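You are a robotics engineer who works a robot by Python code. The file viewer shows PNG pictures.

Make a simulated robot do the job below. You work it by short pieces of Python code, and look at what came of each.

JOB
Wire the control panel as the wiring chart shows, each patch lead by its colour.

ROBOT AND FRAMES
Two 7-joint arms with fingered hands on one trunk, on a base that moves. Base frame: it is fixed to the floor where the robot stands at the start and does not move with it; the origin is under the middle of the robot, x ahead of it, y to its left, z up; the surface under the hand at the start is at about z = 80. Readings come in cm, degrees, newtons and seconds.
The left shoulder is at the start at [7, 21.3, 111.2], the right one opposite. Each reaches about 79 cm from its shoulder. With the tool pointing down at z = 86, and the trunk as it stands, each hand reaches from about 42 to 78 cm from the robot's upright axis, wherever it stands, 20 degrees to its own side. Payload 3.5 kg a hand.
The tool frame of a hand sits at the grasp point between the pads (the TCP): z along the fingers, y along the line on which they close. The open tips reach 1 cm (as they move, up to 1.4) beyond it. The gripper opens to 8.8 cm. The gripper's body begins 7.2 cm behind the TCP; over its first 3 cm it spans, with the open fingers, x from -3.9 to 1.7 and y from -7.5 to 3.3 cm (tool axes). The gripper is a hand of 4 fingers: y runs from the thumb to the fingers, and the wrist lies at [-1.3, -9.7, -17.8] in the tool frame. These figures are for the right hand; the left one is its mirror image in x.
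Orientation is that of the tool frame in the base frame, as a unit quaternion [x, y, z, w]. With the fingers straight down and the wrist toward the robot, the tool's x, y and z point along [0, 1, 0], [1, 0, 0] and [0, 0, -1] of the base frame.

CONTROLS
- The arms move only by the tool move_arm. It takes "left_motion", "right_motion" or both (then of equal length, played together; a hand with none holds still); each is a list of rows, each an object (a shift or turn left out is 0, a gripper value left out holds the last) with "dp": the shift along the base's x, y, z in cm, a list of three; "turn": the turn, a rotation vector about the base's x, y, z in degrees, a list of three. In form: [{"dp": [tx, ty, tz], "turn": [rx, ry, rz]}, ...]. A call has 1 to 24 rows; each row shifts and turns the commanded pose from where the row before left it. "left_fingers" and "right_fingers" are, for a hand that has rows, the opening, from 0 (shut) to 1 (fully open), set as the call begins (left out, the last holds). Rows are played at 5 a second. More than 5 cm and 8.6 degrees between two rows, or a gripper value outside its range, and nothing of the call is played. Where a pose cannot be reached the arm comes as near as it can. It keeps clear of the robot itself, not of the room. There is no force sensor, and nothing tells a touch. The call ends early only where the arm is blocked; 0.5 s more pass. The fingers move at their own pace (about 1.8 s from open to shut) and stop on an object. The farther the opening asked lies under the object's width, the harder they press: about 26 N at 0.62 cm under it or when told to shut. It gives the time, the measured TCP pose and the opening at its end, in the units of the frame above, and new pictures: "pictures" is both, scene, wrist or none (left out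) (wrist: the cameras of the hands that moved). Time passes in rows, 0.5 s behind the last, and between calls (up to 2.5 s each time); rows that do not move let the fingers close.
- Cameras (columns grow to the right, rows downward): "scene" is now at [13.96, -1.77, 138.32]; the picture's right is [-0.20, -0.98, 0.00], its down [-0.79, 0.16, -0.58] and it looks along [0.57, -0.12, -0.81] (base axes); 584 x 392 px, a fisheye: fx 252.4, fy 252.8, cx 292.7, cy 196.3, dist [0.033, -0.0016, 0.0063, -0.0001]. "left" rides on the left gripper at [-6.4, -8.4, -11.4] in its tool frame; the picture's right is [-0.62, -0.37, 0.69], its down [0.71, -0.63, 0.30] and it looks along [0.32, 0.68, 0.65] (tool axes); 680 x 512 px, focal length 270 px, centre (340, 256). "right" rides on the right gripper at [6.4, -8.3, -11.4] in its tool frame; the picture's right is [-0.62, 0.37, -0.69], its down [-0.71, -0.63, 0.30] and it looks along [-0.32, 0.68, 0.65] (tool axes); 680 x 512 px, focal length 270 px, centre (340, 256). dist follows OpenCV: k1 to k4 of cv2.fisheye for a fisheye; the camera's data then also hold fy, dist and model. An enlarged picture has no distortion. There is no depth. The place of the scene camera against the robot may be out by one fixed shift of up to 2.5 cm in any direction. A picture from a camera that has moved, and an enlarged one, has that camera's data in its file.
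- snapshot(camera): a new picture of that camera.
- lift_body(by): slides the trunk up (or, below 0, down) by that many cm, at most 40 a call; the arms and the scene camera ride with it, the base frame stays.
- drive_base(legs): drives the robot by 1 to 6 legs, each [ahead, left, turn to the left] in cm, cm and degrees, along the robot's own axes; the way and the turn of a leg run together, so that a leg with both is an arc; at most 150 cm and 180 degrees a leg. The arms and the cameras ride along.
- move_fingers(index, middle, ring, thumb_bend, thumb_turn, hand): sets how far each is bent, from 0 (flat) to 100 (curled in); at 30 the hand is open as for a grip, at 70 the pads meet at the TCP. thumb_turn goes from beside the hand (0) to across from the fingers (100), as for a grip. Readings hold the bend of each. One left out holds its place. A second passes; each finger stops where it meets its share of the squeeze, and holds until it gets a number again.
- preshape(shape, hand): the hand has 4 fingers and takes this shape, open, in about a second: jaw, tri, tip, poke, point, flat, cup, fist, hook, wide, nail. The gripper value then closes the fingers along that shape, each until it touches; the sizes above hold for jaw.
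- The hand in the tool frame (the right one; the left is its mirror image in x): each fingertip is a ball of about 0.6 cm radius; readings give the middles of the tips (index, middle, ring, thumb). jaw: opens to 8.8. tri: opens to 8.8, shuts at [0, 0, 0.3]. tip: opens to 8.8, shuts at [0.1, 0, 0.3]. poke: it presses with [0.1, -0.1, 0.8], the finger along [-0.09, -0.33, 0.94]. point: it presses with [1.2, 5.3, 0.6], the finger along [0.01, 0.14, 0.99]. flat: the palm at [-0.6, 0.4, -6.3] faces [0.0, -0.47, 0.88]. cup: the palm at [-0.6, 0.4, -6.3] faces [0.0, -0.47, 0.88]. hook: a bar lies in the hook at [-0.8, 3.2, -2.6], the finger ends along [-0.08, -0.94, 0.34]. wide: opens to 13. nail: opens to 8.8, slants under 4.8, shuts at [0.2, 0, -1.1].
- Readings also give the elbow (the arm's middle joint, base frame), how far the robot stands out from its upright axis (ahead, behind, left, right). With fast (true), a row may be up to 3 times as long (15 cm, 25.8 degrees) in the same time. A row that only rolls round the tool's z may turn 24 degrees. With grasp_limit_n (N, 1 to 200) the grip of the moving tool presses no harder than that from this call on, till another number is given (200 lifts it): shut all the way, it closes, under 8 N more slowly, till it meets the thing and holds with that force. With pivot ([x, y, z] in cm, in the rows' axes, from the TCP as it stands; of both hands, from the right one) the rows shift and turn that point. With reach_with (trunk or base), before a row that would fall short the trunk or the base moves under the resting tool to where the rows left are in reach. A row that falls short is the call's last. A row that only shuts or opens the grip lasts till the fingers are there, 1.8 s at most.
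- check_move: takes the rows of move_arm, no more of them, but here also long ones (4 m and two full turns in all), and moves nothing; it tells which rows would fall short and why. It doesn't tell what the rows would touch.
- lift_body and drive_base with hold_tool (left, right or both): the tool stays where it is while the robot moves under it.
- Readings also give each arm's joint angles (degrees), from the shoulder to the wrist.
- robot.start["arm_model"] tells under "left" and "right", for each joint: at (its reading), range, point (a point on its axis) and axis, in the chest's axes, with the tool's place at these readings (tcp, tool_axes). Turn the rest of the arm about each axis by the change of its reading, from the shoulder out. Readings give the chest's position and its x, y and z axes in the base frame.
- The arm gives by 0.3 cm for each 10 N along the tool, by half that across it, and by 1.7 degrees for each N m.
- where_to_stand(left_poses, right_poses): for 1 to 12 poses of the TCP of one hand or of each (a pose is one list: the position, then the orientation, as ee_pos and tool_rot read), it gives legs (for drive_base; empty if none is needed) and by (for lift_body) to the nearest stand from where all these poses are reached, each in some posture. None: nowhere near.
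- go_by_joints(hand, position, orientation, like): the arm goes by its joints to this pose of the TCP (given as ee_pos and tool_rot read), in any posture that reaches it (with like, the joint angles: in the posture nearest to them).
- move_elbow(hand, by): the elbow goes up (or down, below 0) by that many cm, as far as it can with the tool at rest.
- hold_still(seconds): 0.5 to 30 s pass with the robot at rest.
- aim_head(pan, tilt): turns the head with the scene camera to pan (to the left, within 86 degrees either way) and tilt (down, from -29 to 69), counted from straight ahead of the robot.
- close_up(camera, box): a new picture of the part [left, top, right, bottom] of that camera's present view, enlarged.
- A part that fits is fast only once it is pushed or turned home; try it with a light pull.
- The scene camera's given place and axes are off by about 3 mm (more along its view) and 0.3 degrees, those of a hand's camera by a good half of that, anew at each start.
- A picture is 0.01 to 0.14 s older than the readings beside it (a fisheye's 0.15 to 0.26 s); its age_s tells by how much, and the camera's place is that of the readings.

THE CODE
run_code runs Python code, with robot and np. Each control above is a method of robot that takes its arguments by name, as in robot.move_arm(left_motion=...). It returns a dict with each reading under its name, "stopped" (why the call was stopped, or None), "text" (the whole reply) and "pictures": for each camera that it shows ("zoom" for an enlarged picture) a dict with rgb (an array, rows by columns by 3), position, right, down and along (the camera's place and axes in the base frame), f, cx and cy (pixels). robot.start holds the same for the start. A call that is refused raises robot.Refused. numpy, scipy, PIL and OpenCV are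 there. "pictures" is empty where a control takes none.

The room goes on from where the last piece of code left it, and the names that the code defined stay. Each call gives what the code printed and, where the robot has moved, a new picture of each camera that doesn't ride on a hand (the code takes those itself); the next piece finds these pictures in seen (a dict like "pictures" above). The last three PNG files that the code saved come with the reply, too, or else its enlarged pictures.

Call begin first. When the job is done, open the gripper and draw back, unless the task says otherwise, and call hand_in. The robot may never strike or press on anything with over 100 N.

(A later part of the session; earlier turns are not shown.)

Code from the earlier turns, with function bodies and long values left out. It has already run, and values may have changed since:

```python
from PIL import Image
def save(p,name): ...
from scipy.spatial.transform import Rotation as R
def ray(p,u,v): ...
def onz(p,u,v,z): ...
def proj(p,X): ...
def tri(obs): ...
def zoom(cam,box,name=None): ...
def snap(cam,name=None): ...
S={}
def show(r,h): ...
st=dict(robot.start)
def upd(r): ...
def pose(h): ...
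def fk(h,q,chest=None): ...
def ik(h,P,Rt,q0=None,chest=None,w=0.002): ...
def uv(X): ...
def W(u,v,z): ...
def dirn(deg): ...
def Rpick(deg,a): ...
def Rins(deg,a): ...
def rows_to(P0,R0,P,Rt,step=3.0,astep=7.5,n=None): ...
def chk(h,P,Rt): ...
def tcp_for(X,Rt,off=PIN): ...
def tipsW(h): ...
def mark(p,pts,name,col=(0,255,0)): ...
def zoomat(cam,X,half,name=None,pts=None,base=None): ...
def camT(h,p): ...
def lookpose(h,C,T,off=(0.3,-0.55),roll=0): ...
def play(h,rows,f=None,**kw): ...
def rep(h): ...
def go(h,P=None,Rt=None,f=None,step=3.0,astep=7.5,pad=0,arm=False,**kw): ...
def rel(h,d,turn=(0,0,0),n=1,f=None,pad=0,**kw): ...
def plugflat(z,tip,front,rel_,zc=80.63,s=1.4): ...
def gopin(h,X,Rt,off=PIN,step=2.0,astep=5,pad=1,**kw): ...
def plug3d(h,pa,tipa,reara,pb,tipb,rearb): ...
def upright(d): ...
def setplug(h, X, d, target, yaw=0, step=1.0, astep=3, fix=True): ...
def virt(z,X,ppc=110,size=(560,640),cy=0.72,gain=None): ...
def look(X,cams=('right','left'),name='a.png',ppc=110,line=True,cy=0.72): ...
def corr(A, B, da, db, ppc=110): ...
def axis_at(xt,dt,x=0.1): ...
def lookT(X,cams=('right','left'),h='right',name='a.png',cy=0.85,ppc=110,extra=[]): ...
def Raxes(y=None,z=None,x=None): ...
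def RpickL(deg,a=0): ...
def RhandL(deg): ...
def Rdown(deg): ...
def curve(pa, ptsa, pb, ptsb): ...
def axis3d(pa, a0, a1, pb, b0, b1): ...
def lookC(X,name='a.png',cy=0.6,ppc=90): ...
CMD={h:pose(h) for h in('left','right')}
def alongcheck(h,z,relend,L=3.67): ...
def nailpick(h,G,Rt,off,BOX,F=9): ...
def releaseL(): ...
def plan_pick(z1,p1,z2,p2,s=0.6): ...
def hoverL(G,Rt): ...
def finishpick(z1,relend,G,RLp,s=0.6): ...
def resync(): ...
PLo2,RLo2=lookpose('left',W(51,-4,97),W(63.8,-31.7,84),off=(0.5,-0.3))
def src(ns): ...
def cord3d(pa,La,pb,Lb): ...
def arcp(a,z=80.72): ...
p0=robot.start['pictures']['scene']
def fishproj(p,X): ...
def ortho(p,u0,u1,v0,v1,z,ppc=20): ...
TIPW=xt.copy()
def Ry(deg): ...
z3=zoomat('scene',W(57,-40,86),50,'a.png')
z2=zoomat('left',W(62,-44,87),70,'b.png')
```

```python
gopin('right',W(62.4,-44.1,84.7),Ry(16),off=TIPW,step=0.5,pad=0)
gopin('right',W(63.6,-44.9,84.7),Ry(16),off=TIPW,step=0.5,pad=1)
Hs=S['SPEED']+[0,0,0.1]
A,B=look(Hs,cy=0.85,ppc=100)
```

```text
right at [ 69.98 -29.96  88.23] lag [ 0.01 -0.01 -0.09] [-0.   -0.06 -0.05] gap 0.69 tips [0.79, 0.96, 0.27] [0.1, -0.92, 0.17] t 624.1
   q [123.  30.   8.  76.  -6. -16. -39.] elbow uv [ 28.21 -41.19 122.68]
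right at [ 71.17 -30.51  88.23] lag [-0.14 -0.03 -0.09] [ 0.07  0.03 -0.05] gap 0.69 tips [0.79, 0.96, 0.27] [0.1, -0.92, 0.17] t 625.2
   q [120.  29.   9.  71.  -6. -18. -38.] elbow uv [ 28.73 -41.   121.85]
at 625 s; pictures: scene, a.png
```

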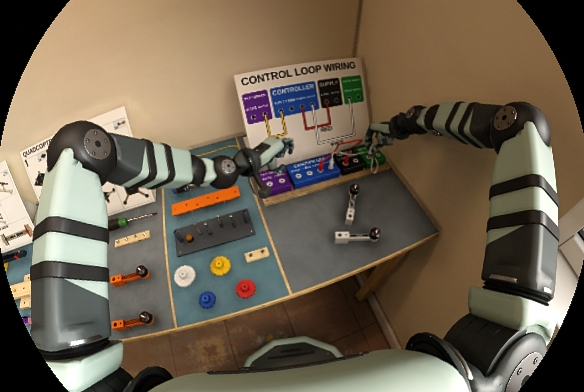

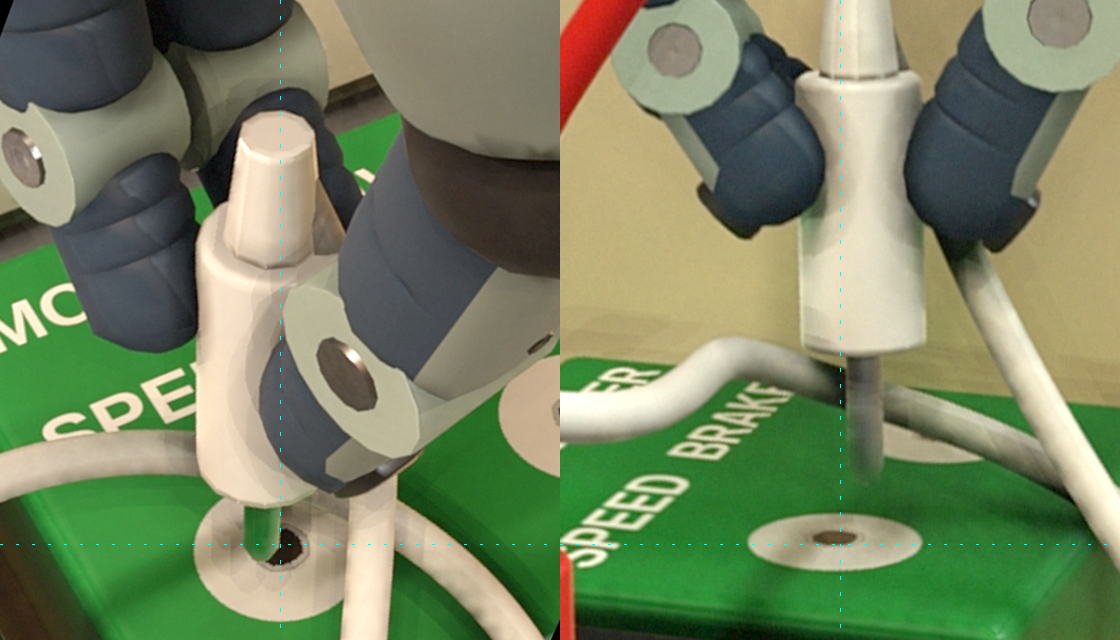

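```python
Hh,e=tri([(A,283,547),(B,275,538)]);print('hole',uv(Hh),e)
X,d,xt,dt=plug3d('right',A,(262,557),(277,135),B,(306,484),(299,0))
LB=[(0,415),(60,412),(110,395),(140,370),(175,358),(220,368),(280,390),(330,405),(400,432),(470,465),(540,500)]
for a in [(20,470),(100,455),(180,450),(335,505),(410,540),(470,580),(520,625)]:
    Lb=np.array(LB,float);t=np.linspace(0,len(Lb)-1,300);Q=np.c_[np.interp(t,range(len(Lb)),Lb[:,0]),np.interp(t,range(len(Lb)),Lb[:,1])]
    es=[tri([(A,*a),(B,*q)]) for q in Q];er=np.array([sum(e[1]) for e in es])
    ks=[k for k in range(1,299) if er[k]<=er[k-1] and er[k]<er[k+1] and er[k]<0.1]
    print(a,[(Q[k].round(),(uv(es[k][0])-uv(Hh)).round(2)) for k in ks])
```

```text
hole [ 63.78 -45.04  84.11] [0.06, 0.06]
tip [ 71.3  -30.1   84.89] uv [ 63.29 -44.54  84.89] [0.06, 0.06] dir [-0.04  0.04 -1.  ] tilt 3.5 cond 0.67 | tool tip [0.14 0.1  3.37] dir [-0.01 -0.07  1.  ] a 90.7
(20, 470) [(array([183., 360.]), array([0.12, 2.47, 2.57])), (array([186., 360.]), array([0.11, 2.48, 2.57])), (array([191., 361.]), array([0.08, 2.48, 2.58])), (array([194., 362.]), array([0.06, 2.48, 2.58]))]
(100, 455) [(array([209., 365.]), array([0.14, 1.73, 2.3 ])), (array([213., 366.]), array([0.11, 1.73, 2.31])), (array([216., 367.]), array([0.09, 1.73, 2.32]))]
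(180, 450) [(array([241., 376.]), array([0.07, 0.99, 2.  ]))]
(335, 505) [(array([355., 415.]), array([-0.72, -0.19,  1.34]))]
(410, 540) [(array([414., 438.]), array([-1.16, -0.75,  0.96]))]
(470, 580) [(array([470., 465.]), array([-1.63, -1.16,  0.61]))]
(520, 625) [(array([524., 492.]), array([-2.13, -1.44,  0.29]))]
at 625 s; pictures: none, as the robot has not moved
```

```python
TIPW=xt.copy()
def tipnow(): 
    P,Rt=CMD['right'];return P+Rt.apply(TIPW)
print(uv(tipnow()))
RS=CMD['right'][1]
gopin('right',W(63.0,-44.3,86.5),RS,off=TIPW,step=0.8,pad=0)
gopin('right',W(63.0,-44.3,88.6),RS,off=TIPW,step=0.8,pad=1)
A,B=look(Hs,cy=0.8,ppc=55)
```

```text
[ 63.44 -44.55  84.97]
right at [ 70.74 -30.34  89.76] lag [-0.09 -0.01 -0.09] [-0.   -0.06 -0.05] gap 0.69 tips [0.79, 0.96, 0.27] [0.1, -0.92, 0.17] t 626.2
   q [123.  29.   8.  73.  -6. -19. -38.] elbow uv [ 27.92 -41.02 122.99]
right at [ 70.68 -30.47  92.  ] lag [-0.15 -0.14  0.05] [-0.   -0.06 -0.05] gap 0.69 tips [0.79, 0.96, 0.27] [0.1, -0.92, 0.17] t 627.3
   q [126.  29.   8.  74.  -5. -21. -38.] elbow uv [ 27.39 -40.96 124.08]
at 627 s; pictures: scene, a.png
```

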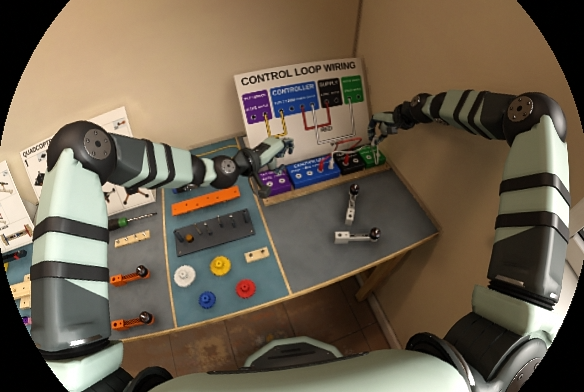

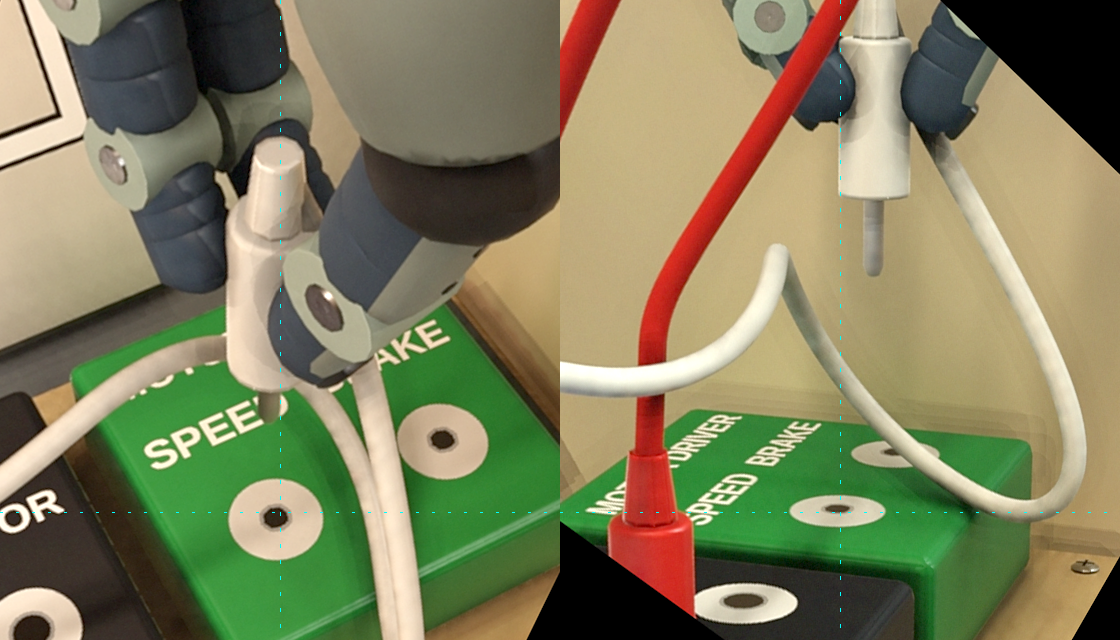

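```python
RS2=R.from_rotvec([0,0,np.radians(12)])*upright(d)*RS
gopin('right',W(63.7,-45.0,88.4),RS2,off=TIPW,step=0.8,pad=0)
gopin('right',W(63.8,-45.0,86.3),RS2,off=TIPW,step=0.7,pad=1)
A,B=look(Hs,cy=0.8,ppc=70,name='b.png')
gopin('right',W(63.8,-45.0,84.7),RS2,off=TIPW,step=0.6,pad=1)
A,B=look(Hs,cy=0.8,ppc=90)
```

```text
right at [ 71.52 -30.73  91.7 ] lag [-0.06  0.04 -0.05] [-0.23  0.34  0.3 ] gap 0.69 tips [0.79, 0.96, 0.27] [0.1, -0.92, 0.17] t 628.3
   q [122.  30.   7.  67. -13. -28. -47.] elbow uv [ 28.12 -41.16 122.62]
right at [ 71.62 -30.64  89.61] lag [-0.05  0.11 -0.04] [-0.13  0.28  0.3 ] gap 0.72 tips [0.79, 0.96, 0.27] [0.1, -0.92, 0.17] t 629.6
   q [119.  30.   8.  66. -13. -26. -47.] elbow uv [ 28.67 -41.38 121.35]
right at [ 71.6  -30.7   87.94] lag [-0.07  0.05 -0.11] [-0.13  0.28  0.3 ] gap 0.72 tips [0.79, 0.96, 0.27] [0.1, -0.92, 0.17] t 630.6
   q [117.  30.   8.  65. -14. -25. -48.] elbow uv [ 28.75 -41.49 120.24]
at 631 s; pictures: scene, b.png, a.png
```

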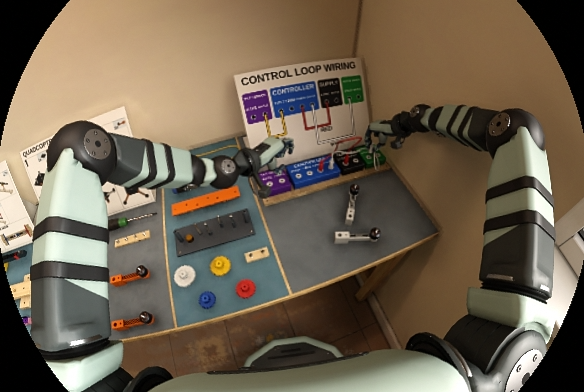

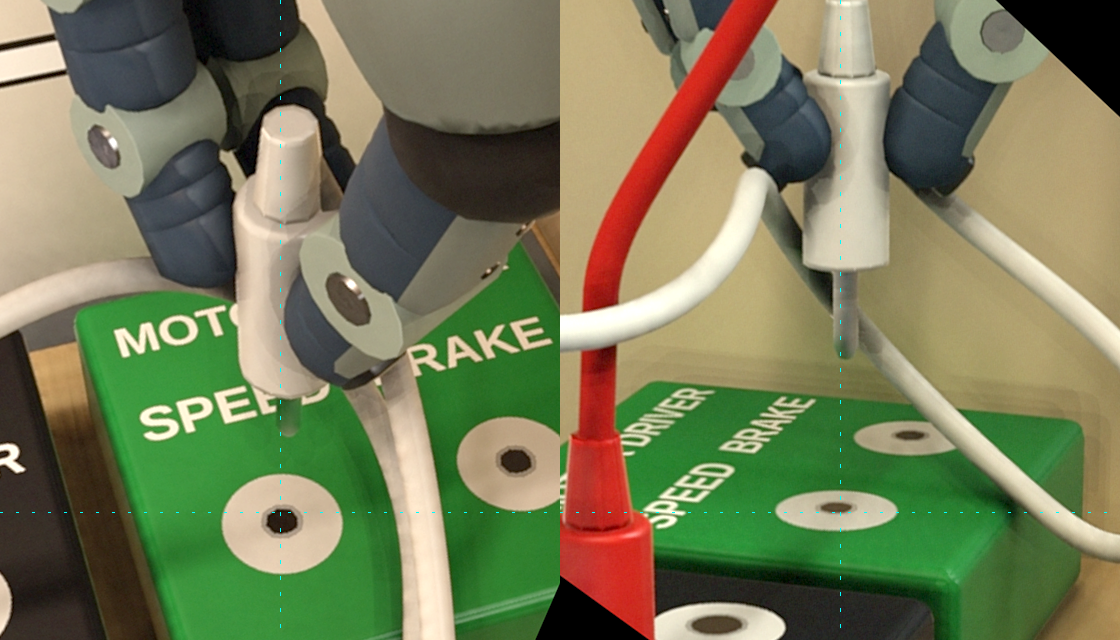

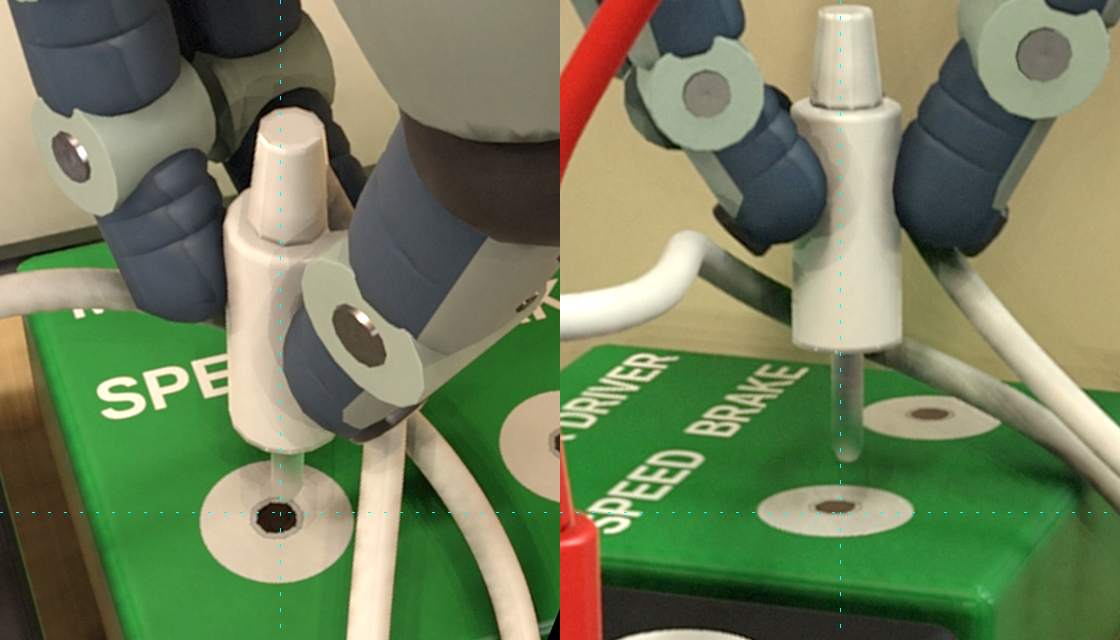

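```python
RH=CMD['right'][1];xR=RH.apply([1,0,0]);yR=RH.apply([0,1,0])
rel('right',corr(A,B,-10,-12,90)+[0,0,-0.33],n=2,pad=1)
A,B=look(Hs,cy=0.85,ppc=110)
```

```text
corr [0.09 0.1 ]
right at [ 71.72 -30.69  87.68] lag [-0.05 -0.04 -0.04] [-0.13  0.28  0.3 ] gap 0.72 tips [0.79, 0.96, 0.27] [0.1, -0.92, 0.17] t 631.3
at 631 s; pictures: scene, a.png
```

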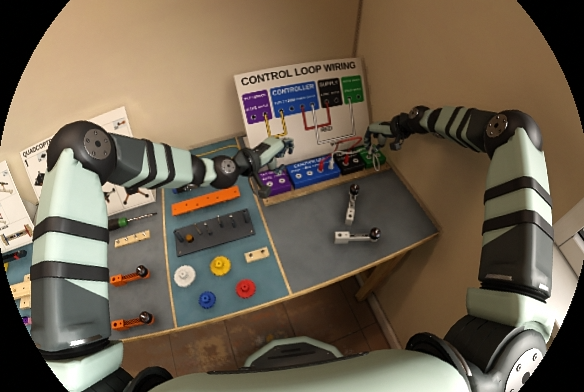

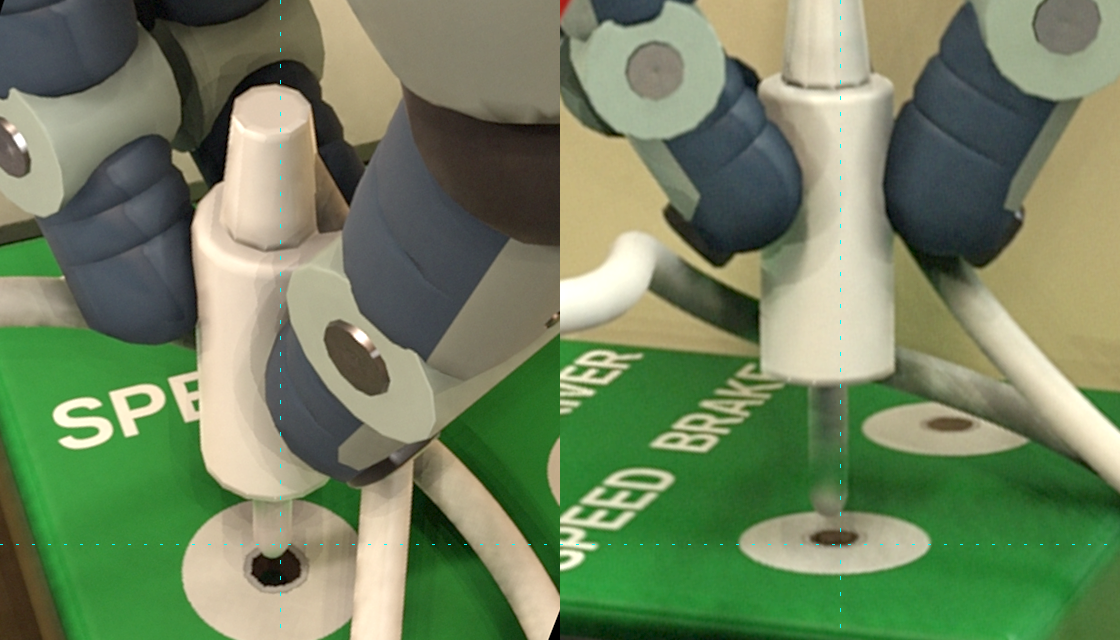

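```python
rel('right',corr(A,B,3,6)+[0,0,-0.3],n=2,pad=1)
rel('right',[0,0,-0.3],n=2,pad=1)
rel('right',[0,0,-0.3]-0.02*yR,n=2,pad=1)
A,B=look(Hs,cy=0.85,ppc=110)
```

```text
corr [-0.05 -0.02]
right at [ 71.57 -30.62  87.38] lag [-0.15  0.05 -0.04] [-0.13  0.28  0.3 ] gap 0.72 tips [0.79, 0.96, 0.27] [0.1, -0.92, 0.17] t 632.1
right at [ 71.67 -30.6   87.13] lag [-0.05  0.07  0.01] [-0.19  0.19  0.14] gap 0.72 tips [0.79, 1.02, 0.25] [0.1, -0.92, 0.17] t 632.8
right at [ 71.59 -30.53  86.9 ] lag [-0.11  0.15  0.08] [-0.18  0.19  0.05] gap 0.77 tips [0.75, 1.01, 0.31] [0.18, -0.78, 0.13] t 633.9
at 634 s; pictures: scene, a.png
```

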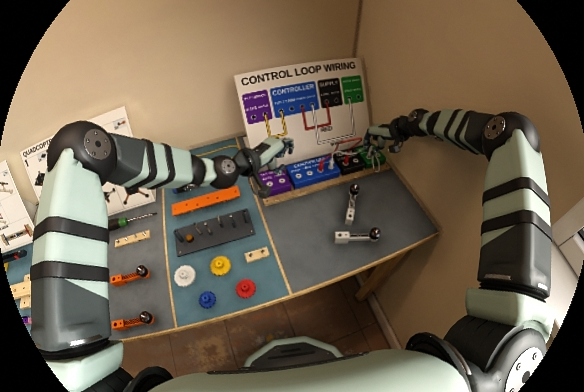

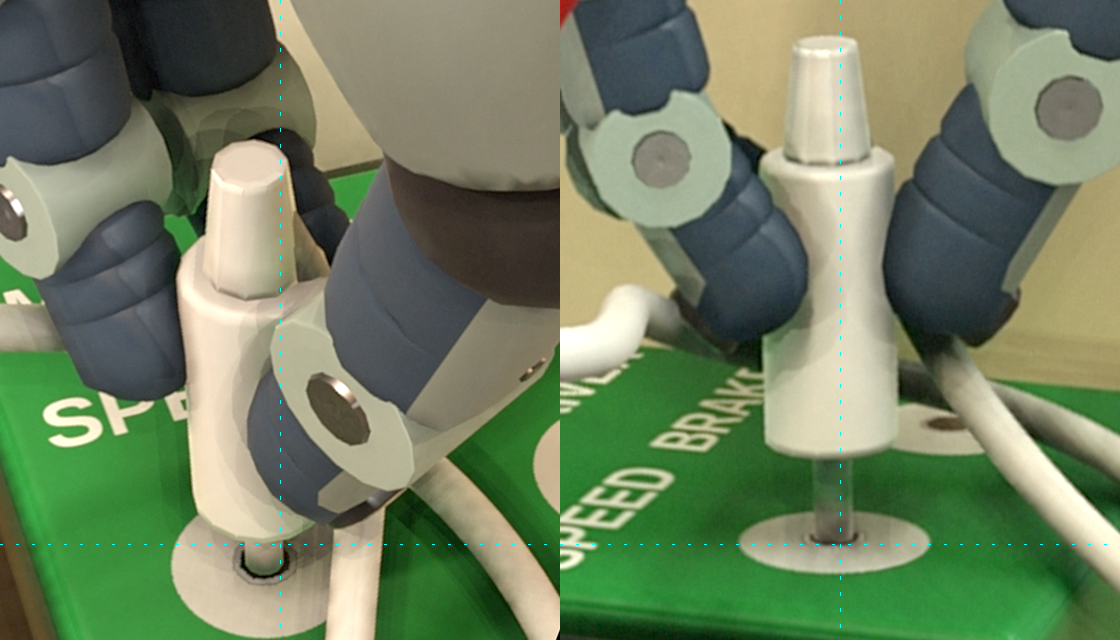

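```python
rel('right',corr(A,B,10,6)+[0,0,-0.25],n=2,pad=1)
rel('right',[0,0,-0.3]-0.03*yR,n=2,pad=1)
rel('right',[0,0,-0.3]-0.04*yR,n=2,pad=1)
A,B=look(Hs,cy=0.85,ppc=110)
```

```text
corr [-0.01 -0.09]
right at [ 71.57 -30.66  86.89] lag [-0.12  0.11  0.32] [-0.14  0.03  0.04] gap 0.76 tips [0.75, 1.01, 0.31] [0.18, -0.78, 0.13] t 634.6
right at [ 71.57 -30.63  86.62] lag [-0.09  0.15  0.35] [-0.11 -0.13  0.14] gap 0.75 tips [0.75, 1.01, 0.31] [0.18, -0.78, 0.13] t 635.3
right at [ 71.62 -30.63  86.42] lag [-0.01  0.17  0.46] [-0.01 -0.19  0.14] gap 0.76 tips [0.75, 1.01, 0.31] [0.18, -0.78, 0.13] t 636.0
at 636 s; pictures: scene, a.png
```

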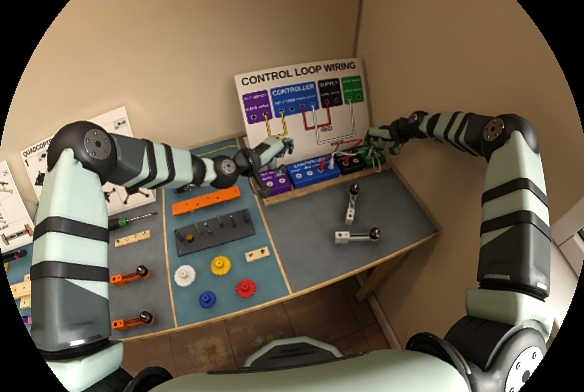

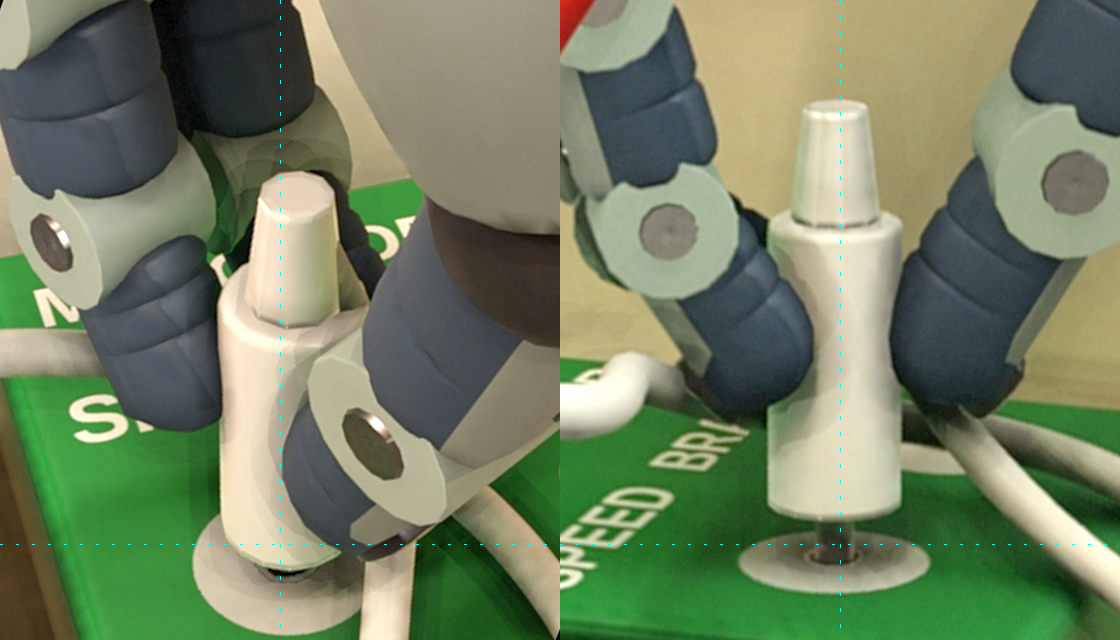

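```python
rel('right',corr(A,B,-6,0)+[0,0,-0.3]-0.04*yR,n=2,pad=1,f=0.025,grasp_limit_n=9)
rel('right',[0,0,-0.2]-0.03*yR,n=2,pad=1)
A,B=look(Hs,cy=0.85,ppc=110)
```

```text
corr [-0.03  0.06]
right at [ 71.54 -30.65  86.19] lag [-0.02  0.11  0.53] [ 0.03 -0.34  0.14] gap 0.65 tips [0.79, 1.09, 0.38] [0.09, -0.6, 0.13] t 636.7
right at [ 71.56 -30.66  86.14] lag [0.03 0.12 0.68] [-0.13 -0.38  0.13] gap 0.65 tips [0.79, 1.09, 0.38] [0.09, -0.6, 0.13] t 637.4
at 637 s; pictures: scene, a.png
```

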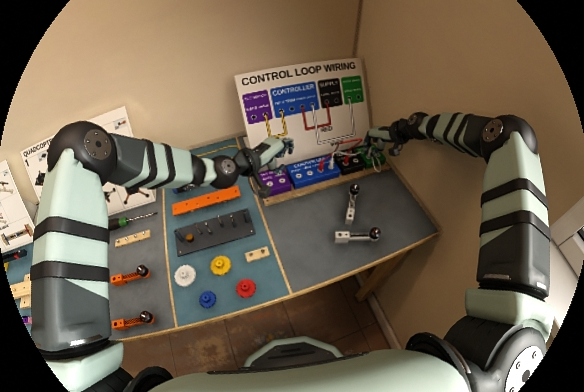

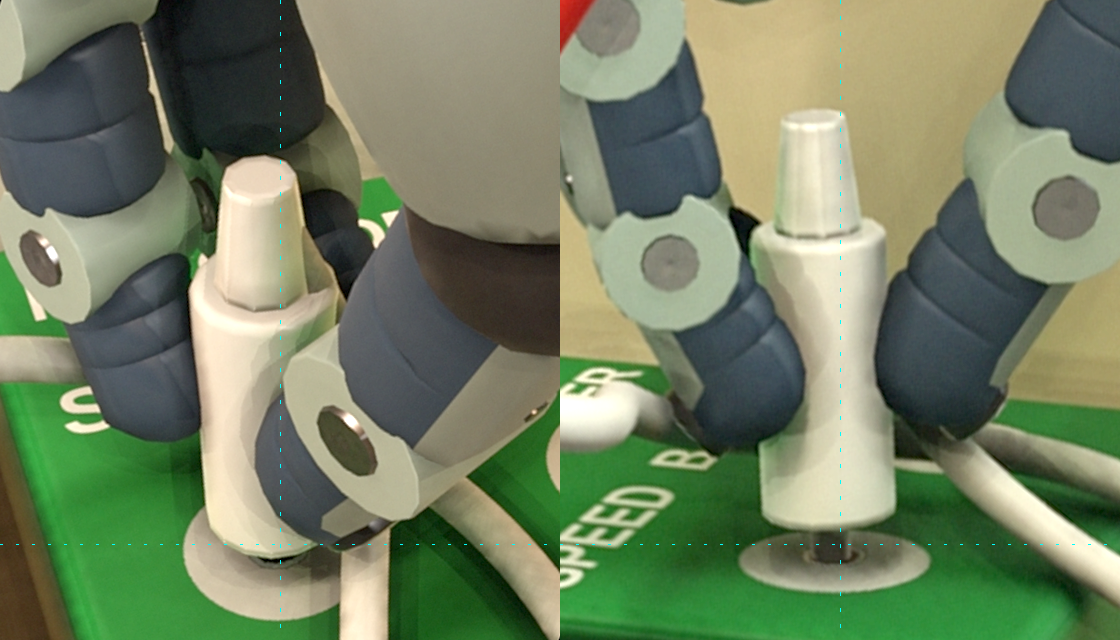

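```python
rel('right',corr(A,B,8,8)+np.array([0,0,0.62])+0.1*yR,n=2,pad=1,grasp_limit_n=7)
rel('right',[0,0,0],n=4,f=0.115)
A,B=look(Hs,cy=0.85,ppc=110)
```

```text
corr [-0.04 -0.07]
right at [ 71.51 -30.68  86.19] lag [-0.07  0.12  0.1 ] [-0.11 -0.13  0.14] gap 0.58 tips [0.79, 1.09, 0.38] [0.17, -0.6, 0.23] t 638.1
right at [ 71.41 -30.68  86.13] lag [-0.17  0.12  0.04] [-0.09  0.13  0.3 ] gap 0.96 tips [0.72, 1.03, 0.38] [-0.01, -1.14, 0.28] t 639.3
at 639 s; pictures: scene, a.png
```

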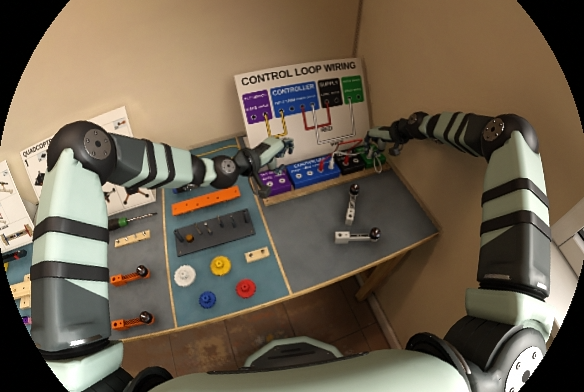

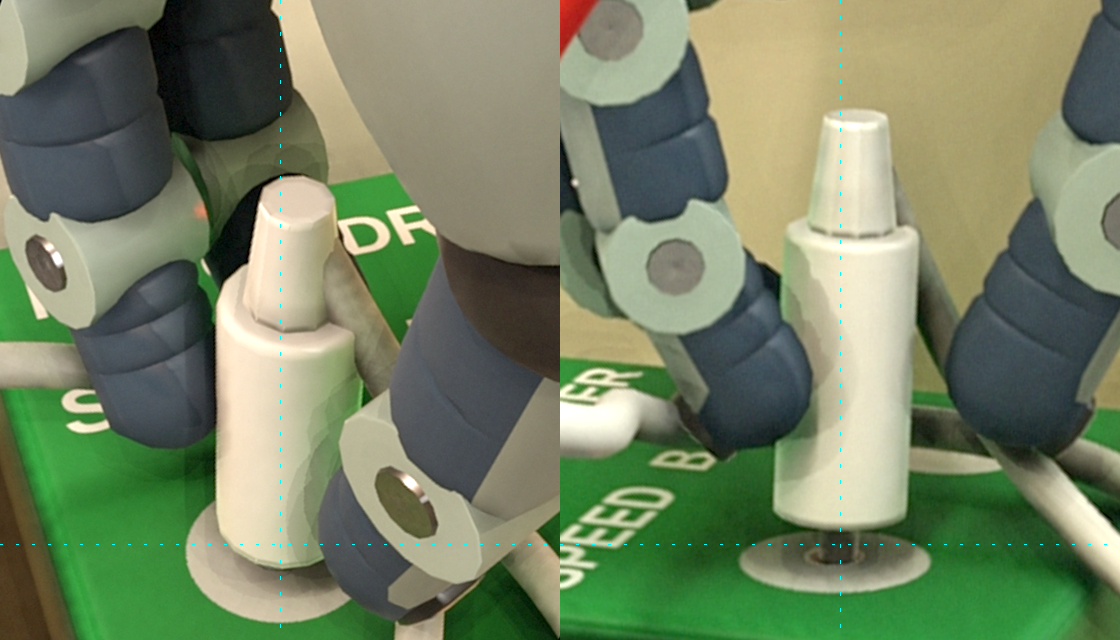

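```python
rel('right',0.2*yR,n=1,f=0.125,pad=1)
rel('right',[0,0,1.85],turn=(0,0,-14),n=5,pad=1)
A,B=look(Hs,cy=0.85,ppc=110)
```

```text
right at [ 71.62 -30.62  86.19] lag [-0.13  0.09  0.09] [-0.09  0.13  0.15] gap 1.19 tips [0.77, 1.1, 0.28] [-0.08, -1.34, 0.23] t 640.2
right at [ 71.68 -30.65  88.  ] lag [-0.07  0.06  0.05] [-0.07  0.14  0.43] gap 1.07 tips [0.65, 1.16, 0.41] [0.0, -1.19, 0.39] t 641.6
at 642 s; pictures: scene, a.png
```

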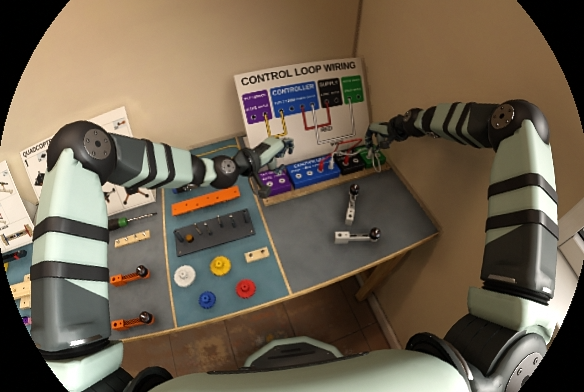

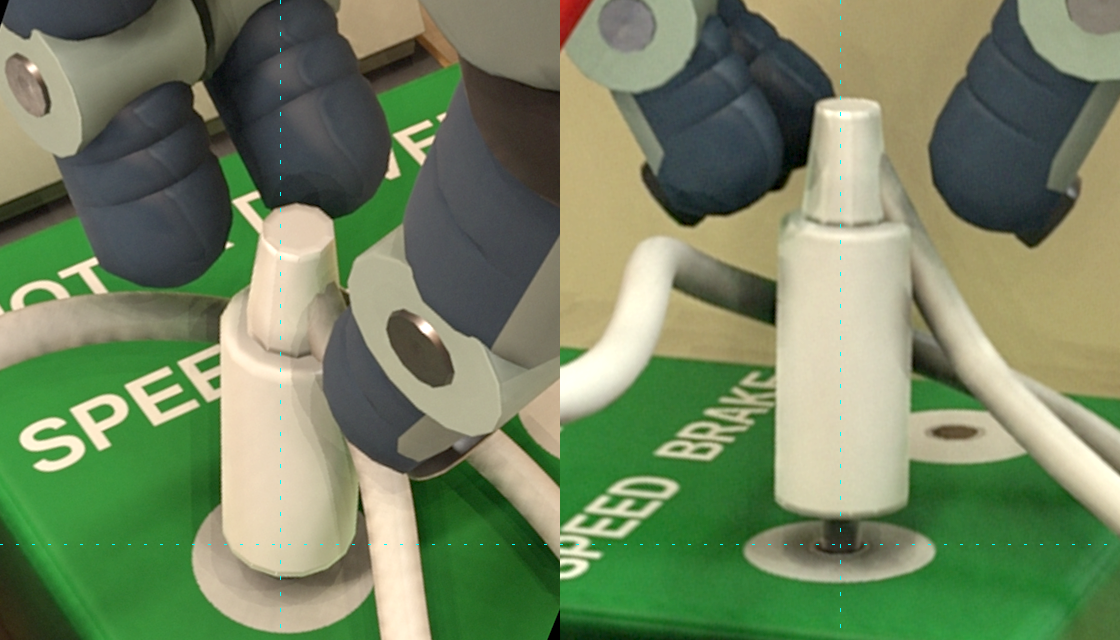

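```python
RH=CMD['right'][1];xR=RH.apply([1,0,0]);yR=RH.apply([0,1,0])
rel('right',[0,0,0],n=7,f=0.028,grasp_limit_n=4)
A,B=look(Hs,cy=0.85,ppc=110)
```

```text
right at [ 71.71 -30.64  87.97] lag [-0.04  0.07  0.02] [-0.07  0.14  0.43] gap 0.6 tips [0.7, 0.7, 0.26] [0.04, -0.72, 0.19] t 643.6
at 644 s; pictures: scene, a.png
```

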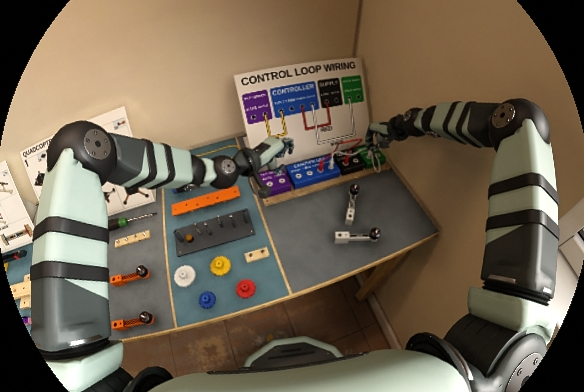

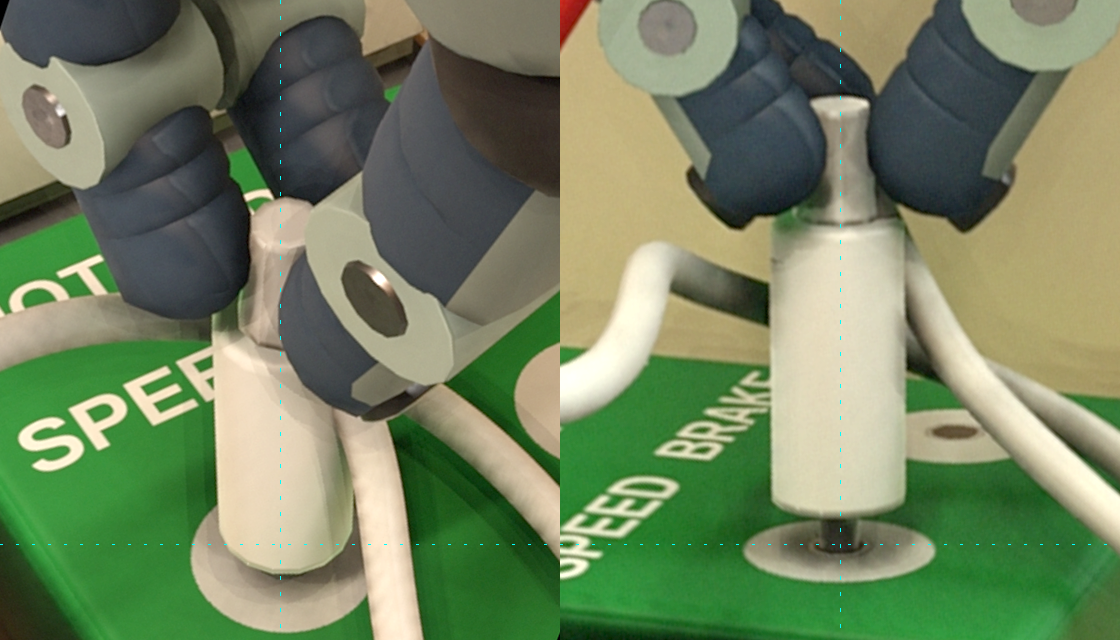

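```python
print(st['right_fingertips'])
rel('right',np.array([0,0,-0.5])-0.03*yR,n=2,pad=1)
rel('right',np.array([0,0,-0.45])-0.09*yR,n=2,pad=1,f=0.028,grasp_limit_n=8)
print(st['right_fingertips'])
A,B=look(Hs,cy=0.85,ppc=110)
```

```text
[[0.7, 0.7, 0.26], [-0.78, 0.69, 0.29], [-2.11, -0.5, -5.09], [0.04, -0.72, 0.19]]
right at [ 71.74 -30.67  87.69] lag [0.02 0.04 0.24] [-0.2  -0.2   0.42] gap 0.56 tips [0.79, 0.69, 0.25] [0.05, -0.66, 0.08] t 644.7
right at [ 71.68 -30.61  87.62] lag [0.04 0.13 0.63] [-0.08 -0.43  0.26] gap 0.53 tips [0.69, 0.77, 0.27] [0.05, -0.52, 0.11] t 645.5
[[0.69, 0.77, 0.27], [-0.66, 0.61, 0.43], [-2.14, -0.47, -5.58], [0.05, -0.52, 0.11]]
at 646 s; pictures: scene, a.png
```

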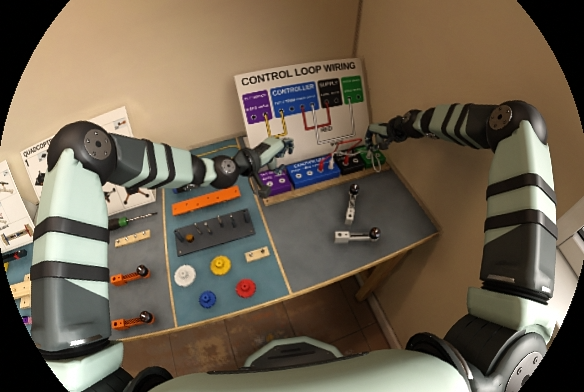

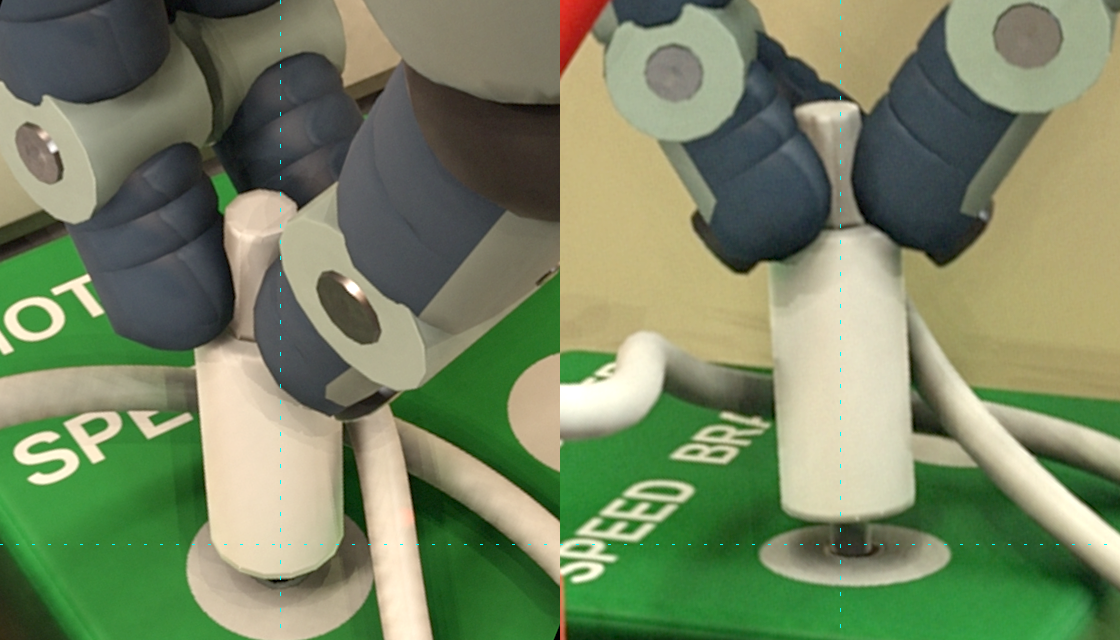

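```python
rel('right',corr(A,B,18,23)+[0,0,-0.1],n=2,pad=1)
rel('right',np.array([0,0,-0.35])-0.07*yR,n=2,pad=1)
A,B=look(Hs,cy=0.85,ppc=110)
```

```text
corr [-0.18 -0.11]
right at [ 71.51 -30.77  87.66] lag [0.05 0.08 0.77] [-0.16 -0.52  0.42] gap 0.53 tips [0.82, 0.74, 0.3] [-0.01, -0.34, 0.14] t 646.4
right at [ 71.59 -30.7   87.26] lag [0.2  0.16 0.72] [-0.08 -0.43  0.42] gap 0.55 tips [0.82, 0.74, 0.3] [-0.01, -0.34, 0.14] t 647.3
at 647 s; pictures: scene, a.png
```

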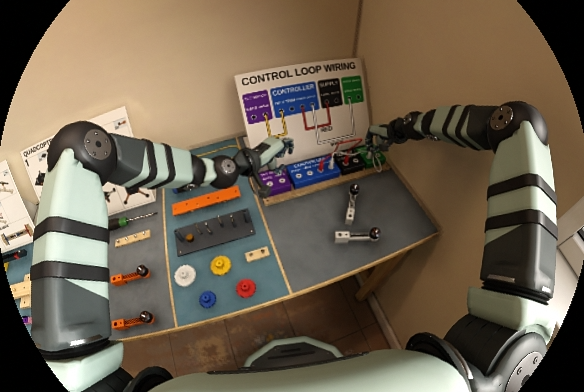

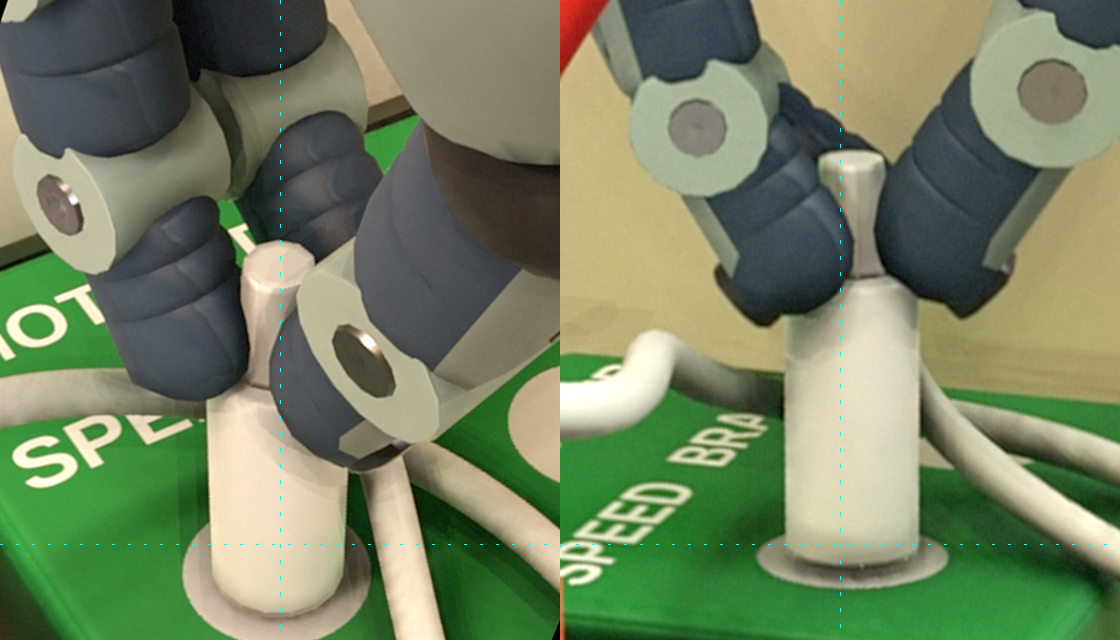

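```python
rel('right',np.array([0,0,-0.3])-0.05*yR,n=2,pad=1)
A,B=look(Hs,cy=0.85,ppc=110)
```

```text
right at [ 71.38 -30.69  87.09] lag [0.04 0.19 0.86] [-0.2  -0.78  0.34] gap 0.55 tips [0.82, 0.74, 0.3] [-0.01, -0.34, 0.14] t 647.9
at 648 s; pictures: scene, a.png
```

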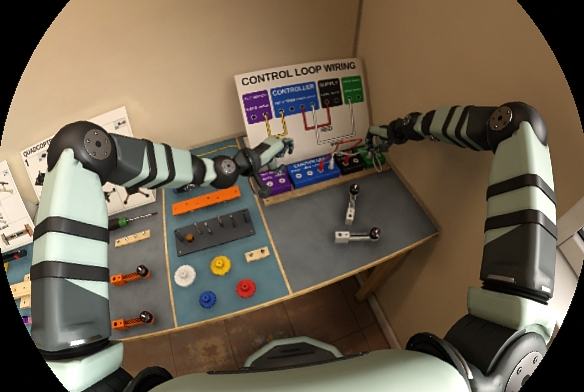

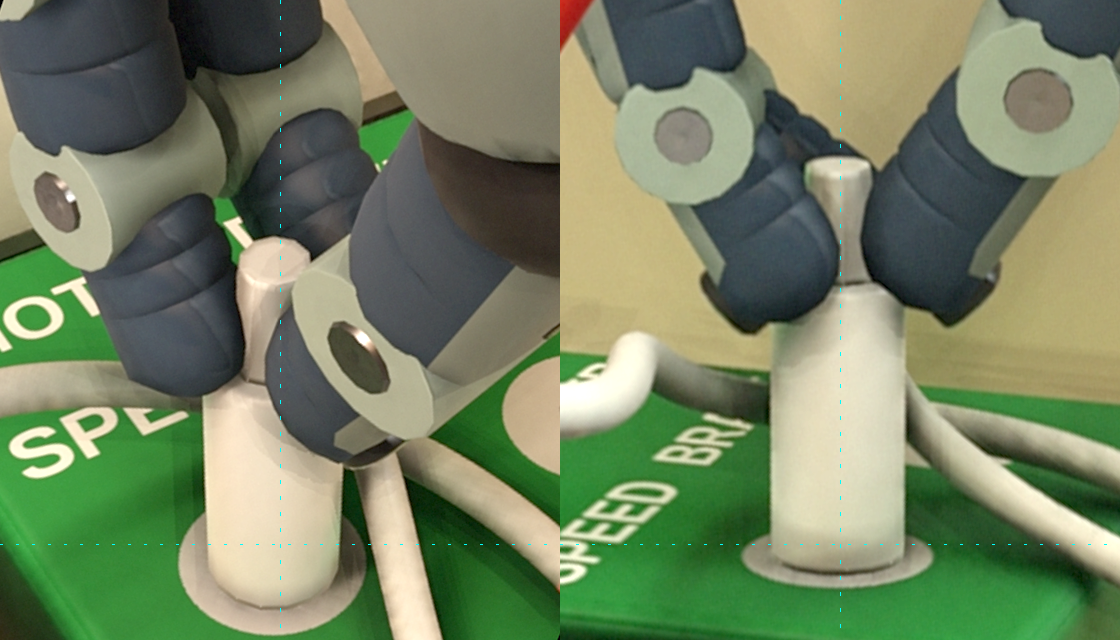

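```python
rel('right',np.array([0,0,0.85])+0.18*yR,n=3,pad=1,f=0.028,grasp_limit_n=4)
rel('right',[0,0,0.35],n=2,pad=1)
A,B=look(Hs,cy=0.85,ppc=110,name='b.png')
rel('right',[0,0,0],n=5,f=0.25,grasp_limit_n=10)
rel('right',[0,0,3],n=4,pad=1)
A,B=look(Hs,cy=0.85,ppc=60)
```

```text
right at [ 71.39 -30.86  87.18] lag [-0.13 -0.03  0.08] [-0.12 -0.11  0.42] gap 0.43 tips [0.76, 0.78, 0.34] [0.03, -0.47, 0.02] t 648.9
right at [ 71.62 -30.63  87.35] lag [ 0.1  0.2 -0.1] [-0.24  0.12  0.42] gap 0.41 tips [0.64, 0.8, 0.28] [0.01, -0.7, 0.16] t 650.0
right at [ 71.48 -30.79  87.43] lag [-0.04  0.04 -0.02] [-0.23  0.12  0.35] gap 2.23 tips [0.88, 1.76, 0.31] [0.04, -1.79, 0.23] t 651.7
right at [ 71.58 -30.81  90.57] lag [0.06 0.02 0.12] [-0.23  0.12  0.35] gap 2.23 tips [0.88, 1.76, 0.31] [0.04, -1.79, 0.23] t 653.0
at 653 s; pictures: scene, b.png, a.png
```

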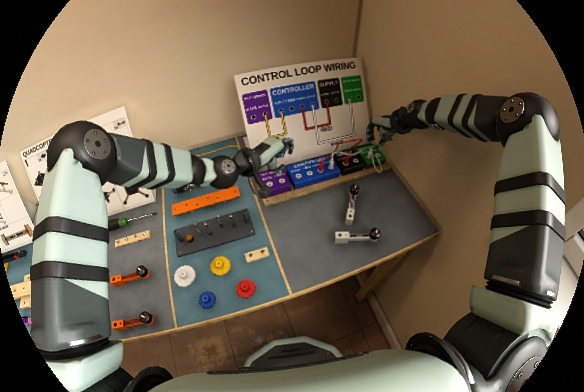

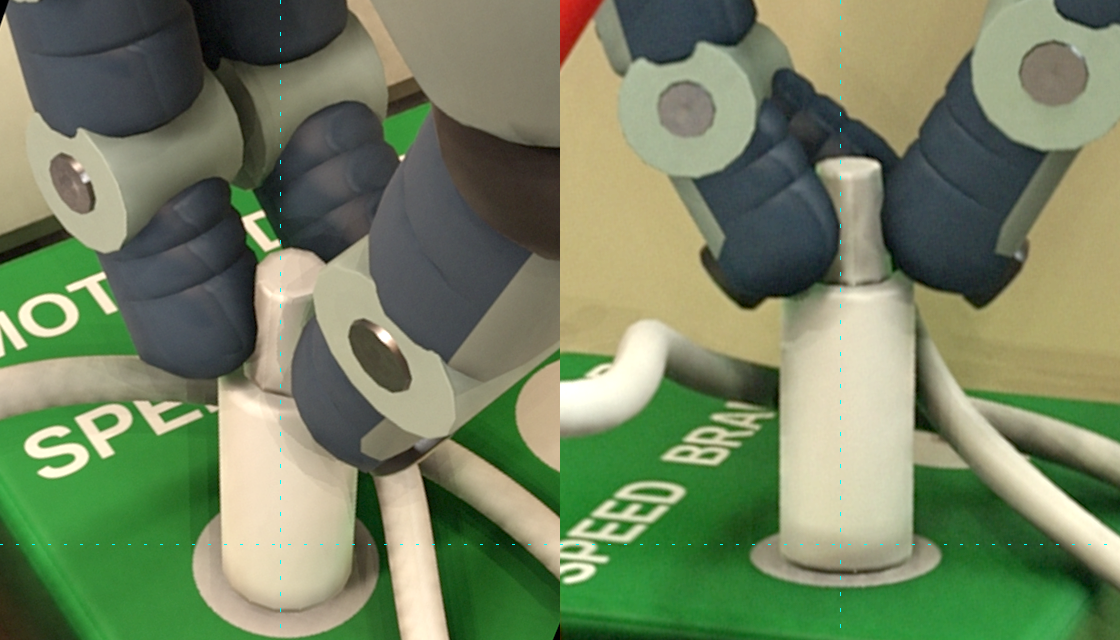

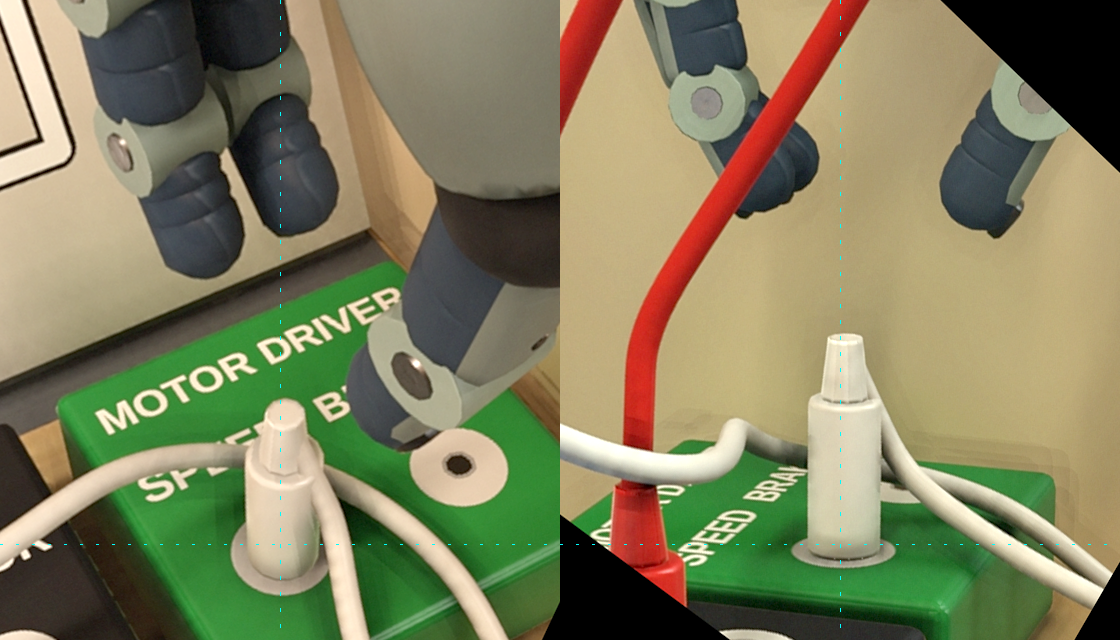

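```python
go('right',W(58,-44,94),step=2,pad=0)
go('right',W(52,-36,94),Rdown(-5),step=2,pad=0,arm=True)
upd(robot.preshape(shape='poke',hand='right'))
go('left',PLo2+[0,0,2],RLo2,step=2.5,astep=6,pad=1)
z3=zoomat('scene',W(50,-33,82),50);z2=zoomat('left',W(48,-32,82),90,'b.png');z1=zoomat('right',W(48,-32,82),150,'c.png')
Image.fromarray(np.hstack([ortho(p0,35,65,-45,-20,82.5),ortho(z3,35,65,-45,-20,82.5),ortho(z1,35,65,-45,-20,82.5)])).save('a.png')
```

```text
right at [ 65.99 -30.5   93.97] lag [-0.03  0.19 -0.03] [-0.23  0.12  0.35] gap 2.23 tips [0.88, 1.76, 0.31] [0.04, -1.79, 0.23] t 654.4
right at [ 58.34 -24.1   94.09] lag [-0.11  0.05  0.09] [-0.07  0.25  0.22] gap 2.23 tips [0.88, 1.76, 0.31] [0.04, -1.79, 0.23] t 656.2
   q [149.  21.   9. 117.  19.   5. -10.] elbow uv [ 22.14 -35.5  133.79]
left at [63.77  3.54 91.73] lag [-0.01  0.26 -0.26] [-0.07  0.18 -0.08] gap 2.94 tips [-0.27, 2.18, -1.0] [-0.12, -2.26, -1.09] t 659.1
at 659 s; pictures: scene, b.png, c.png, a.png
```

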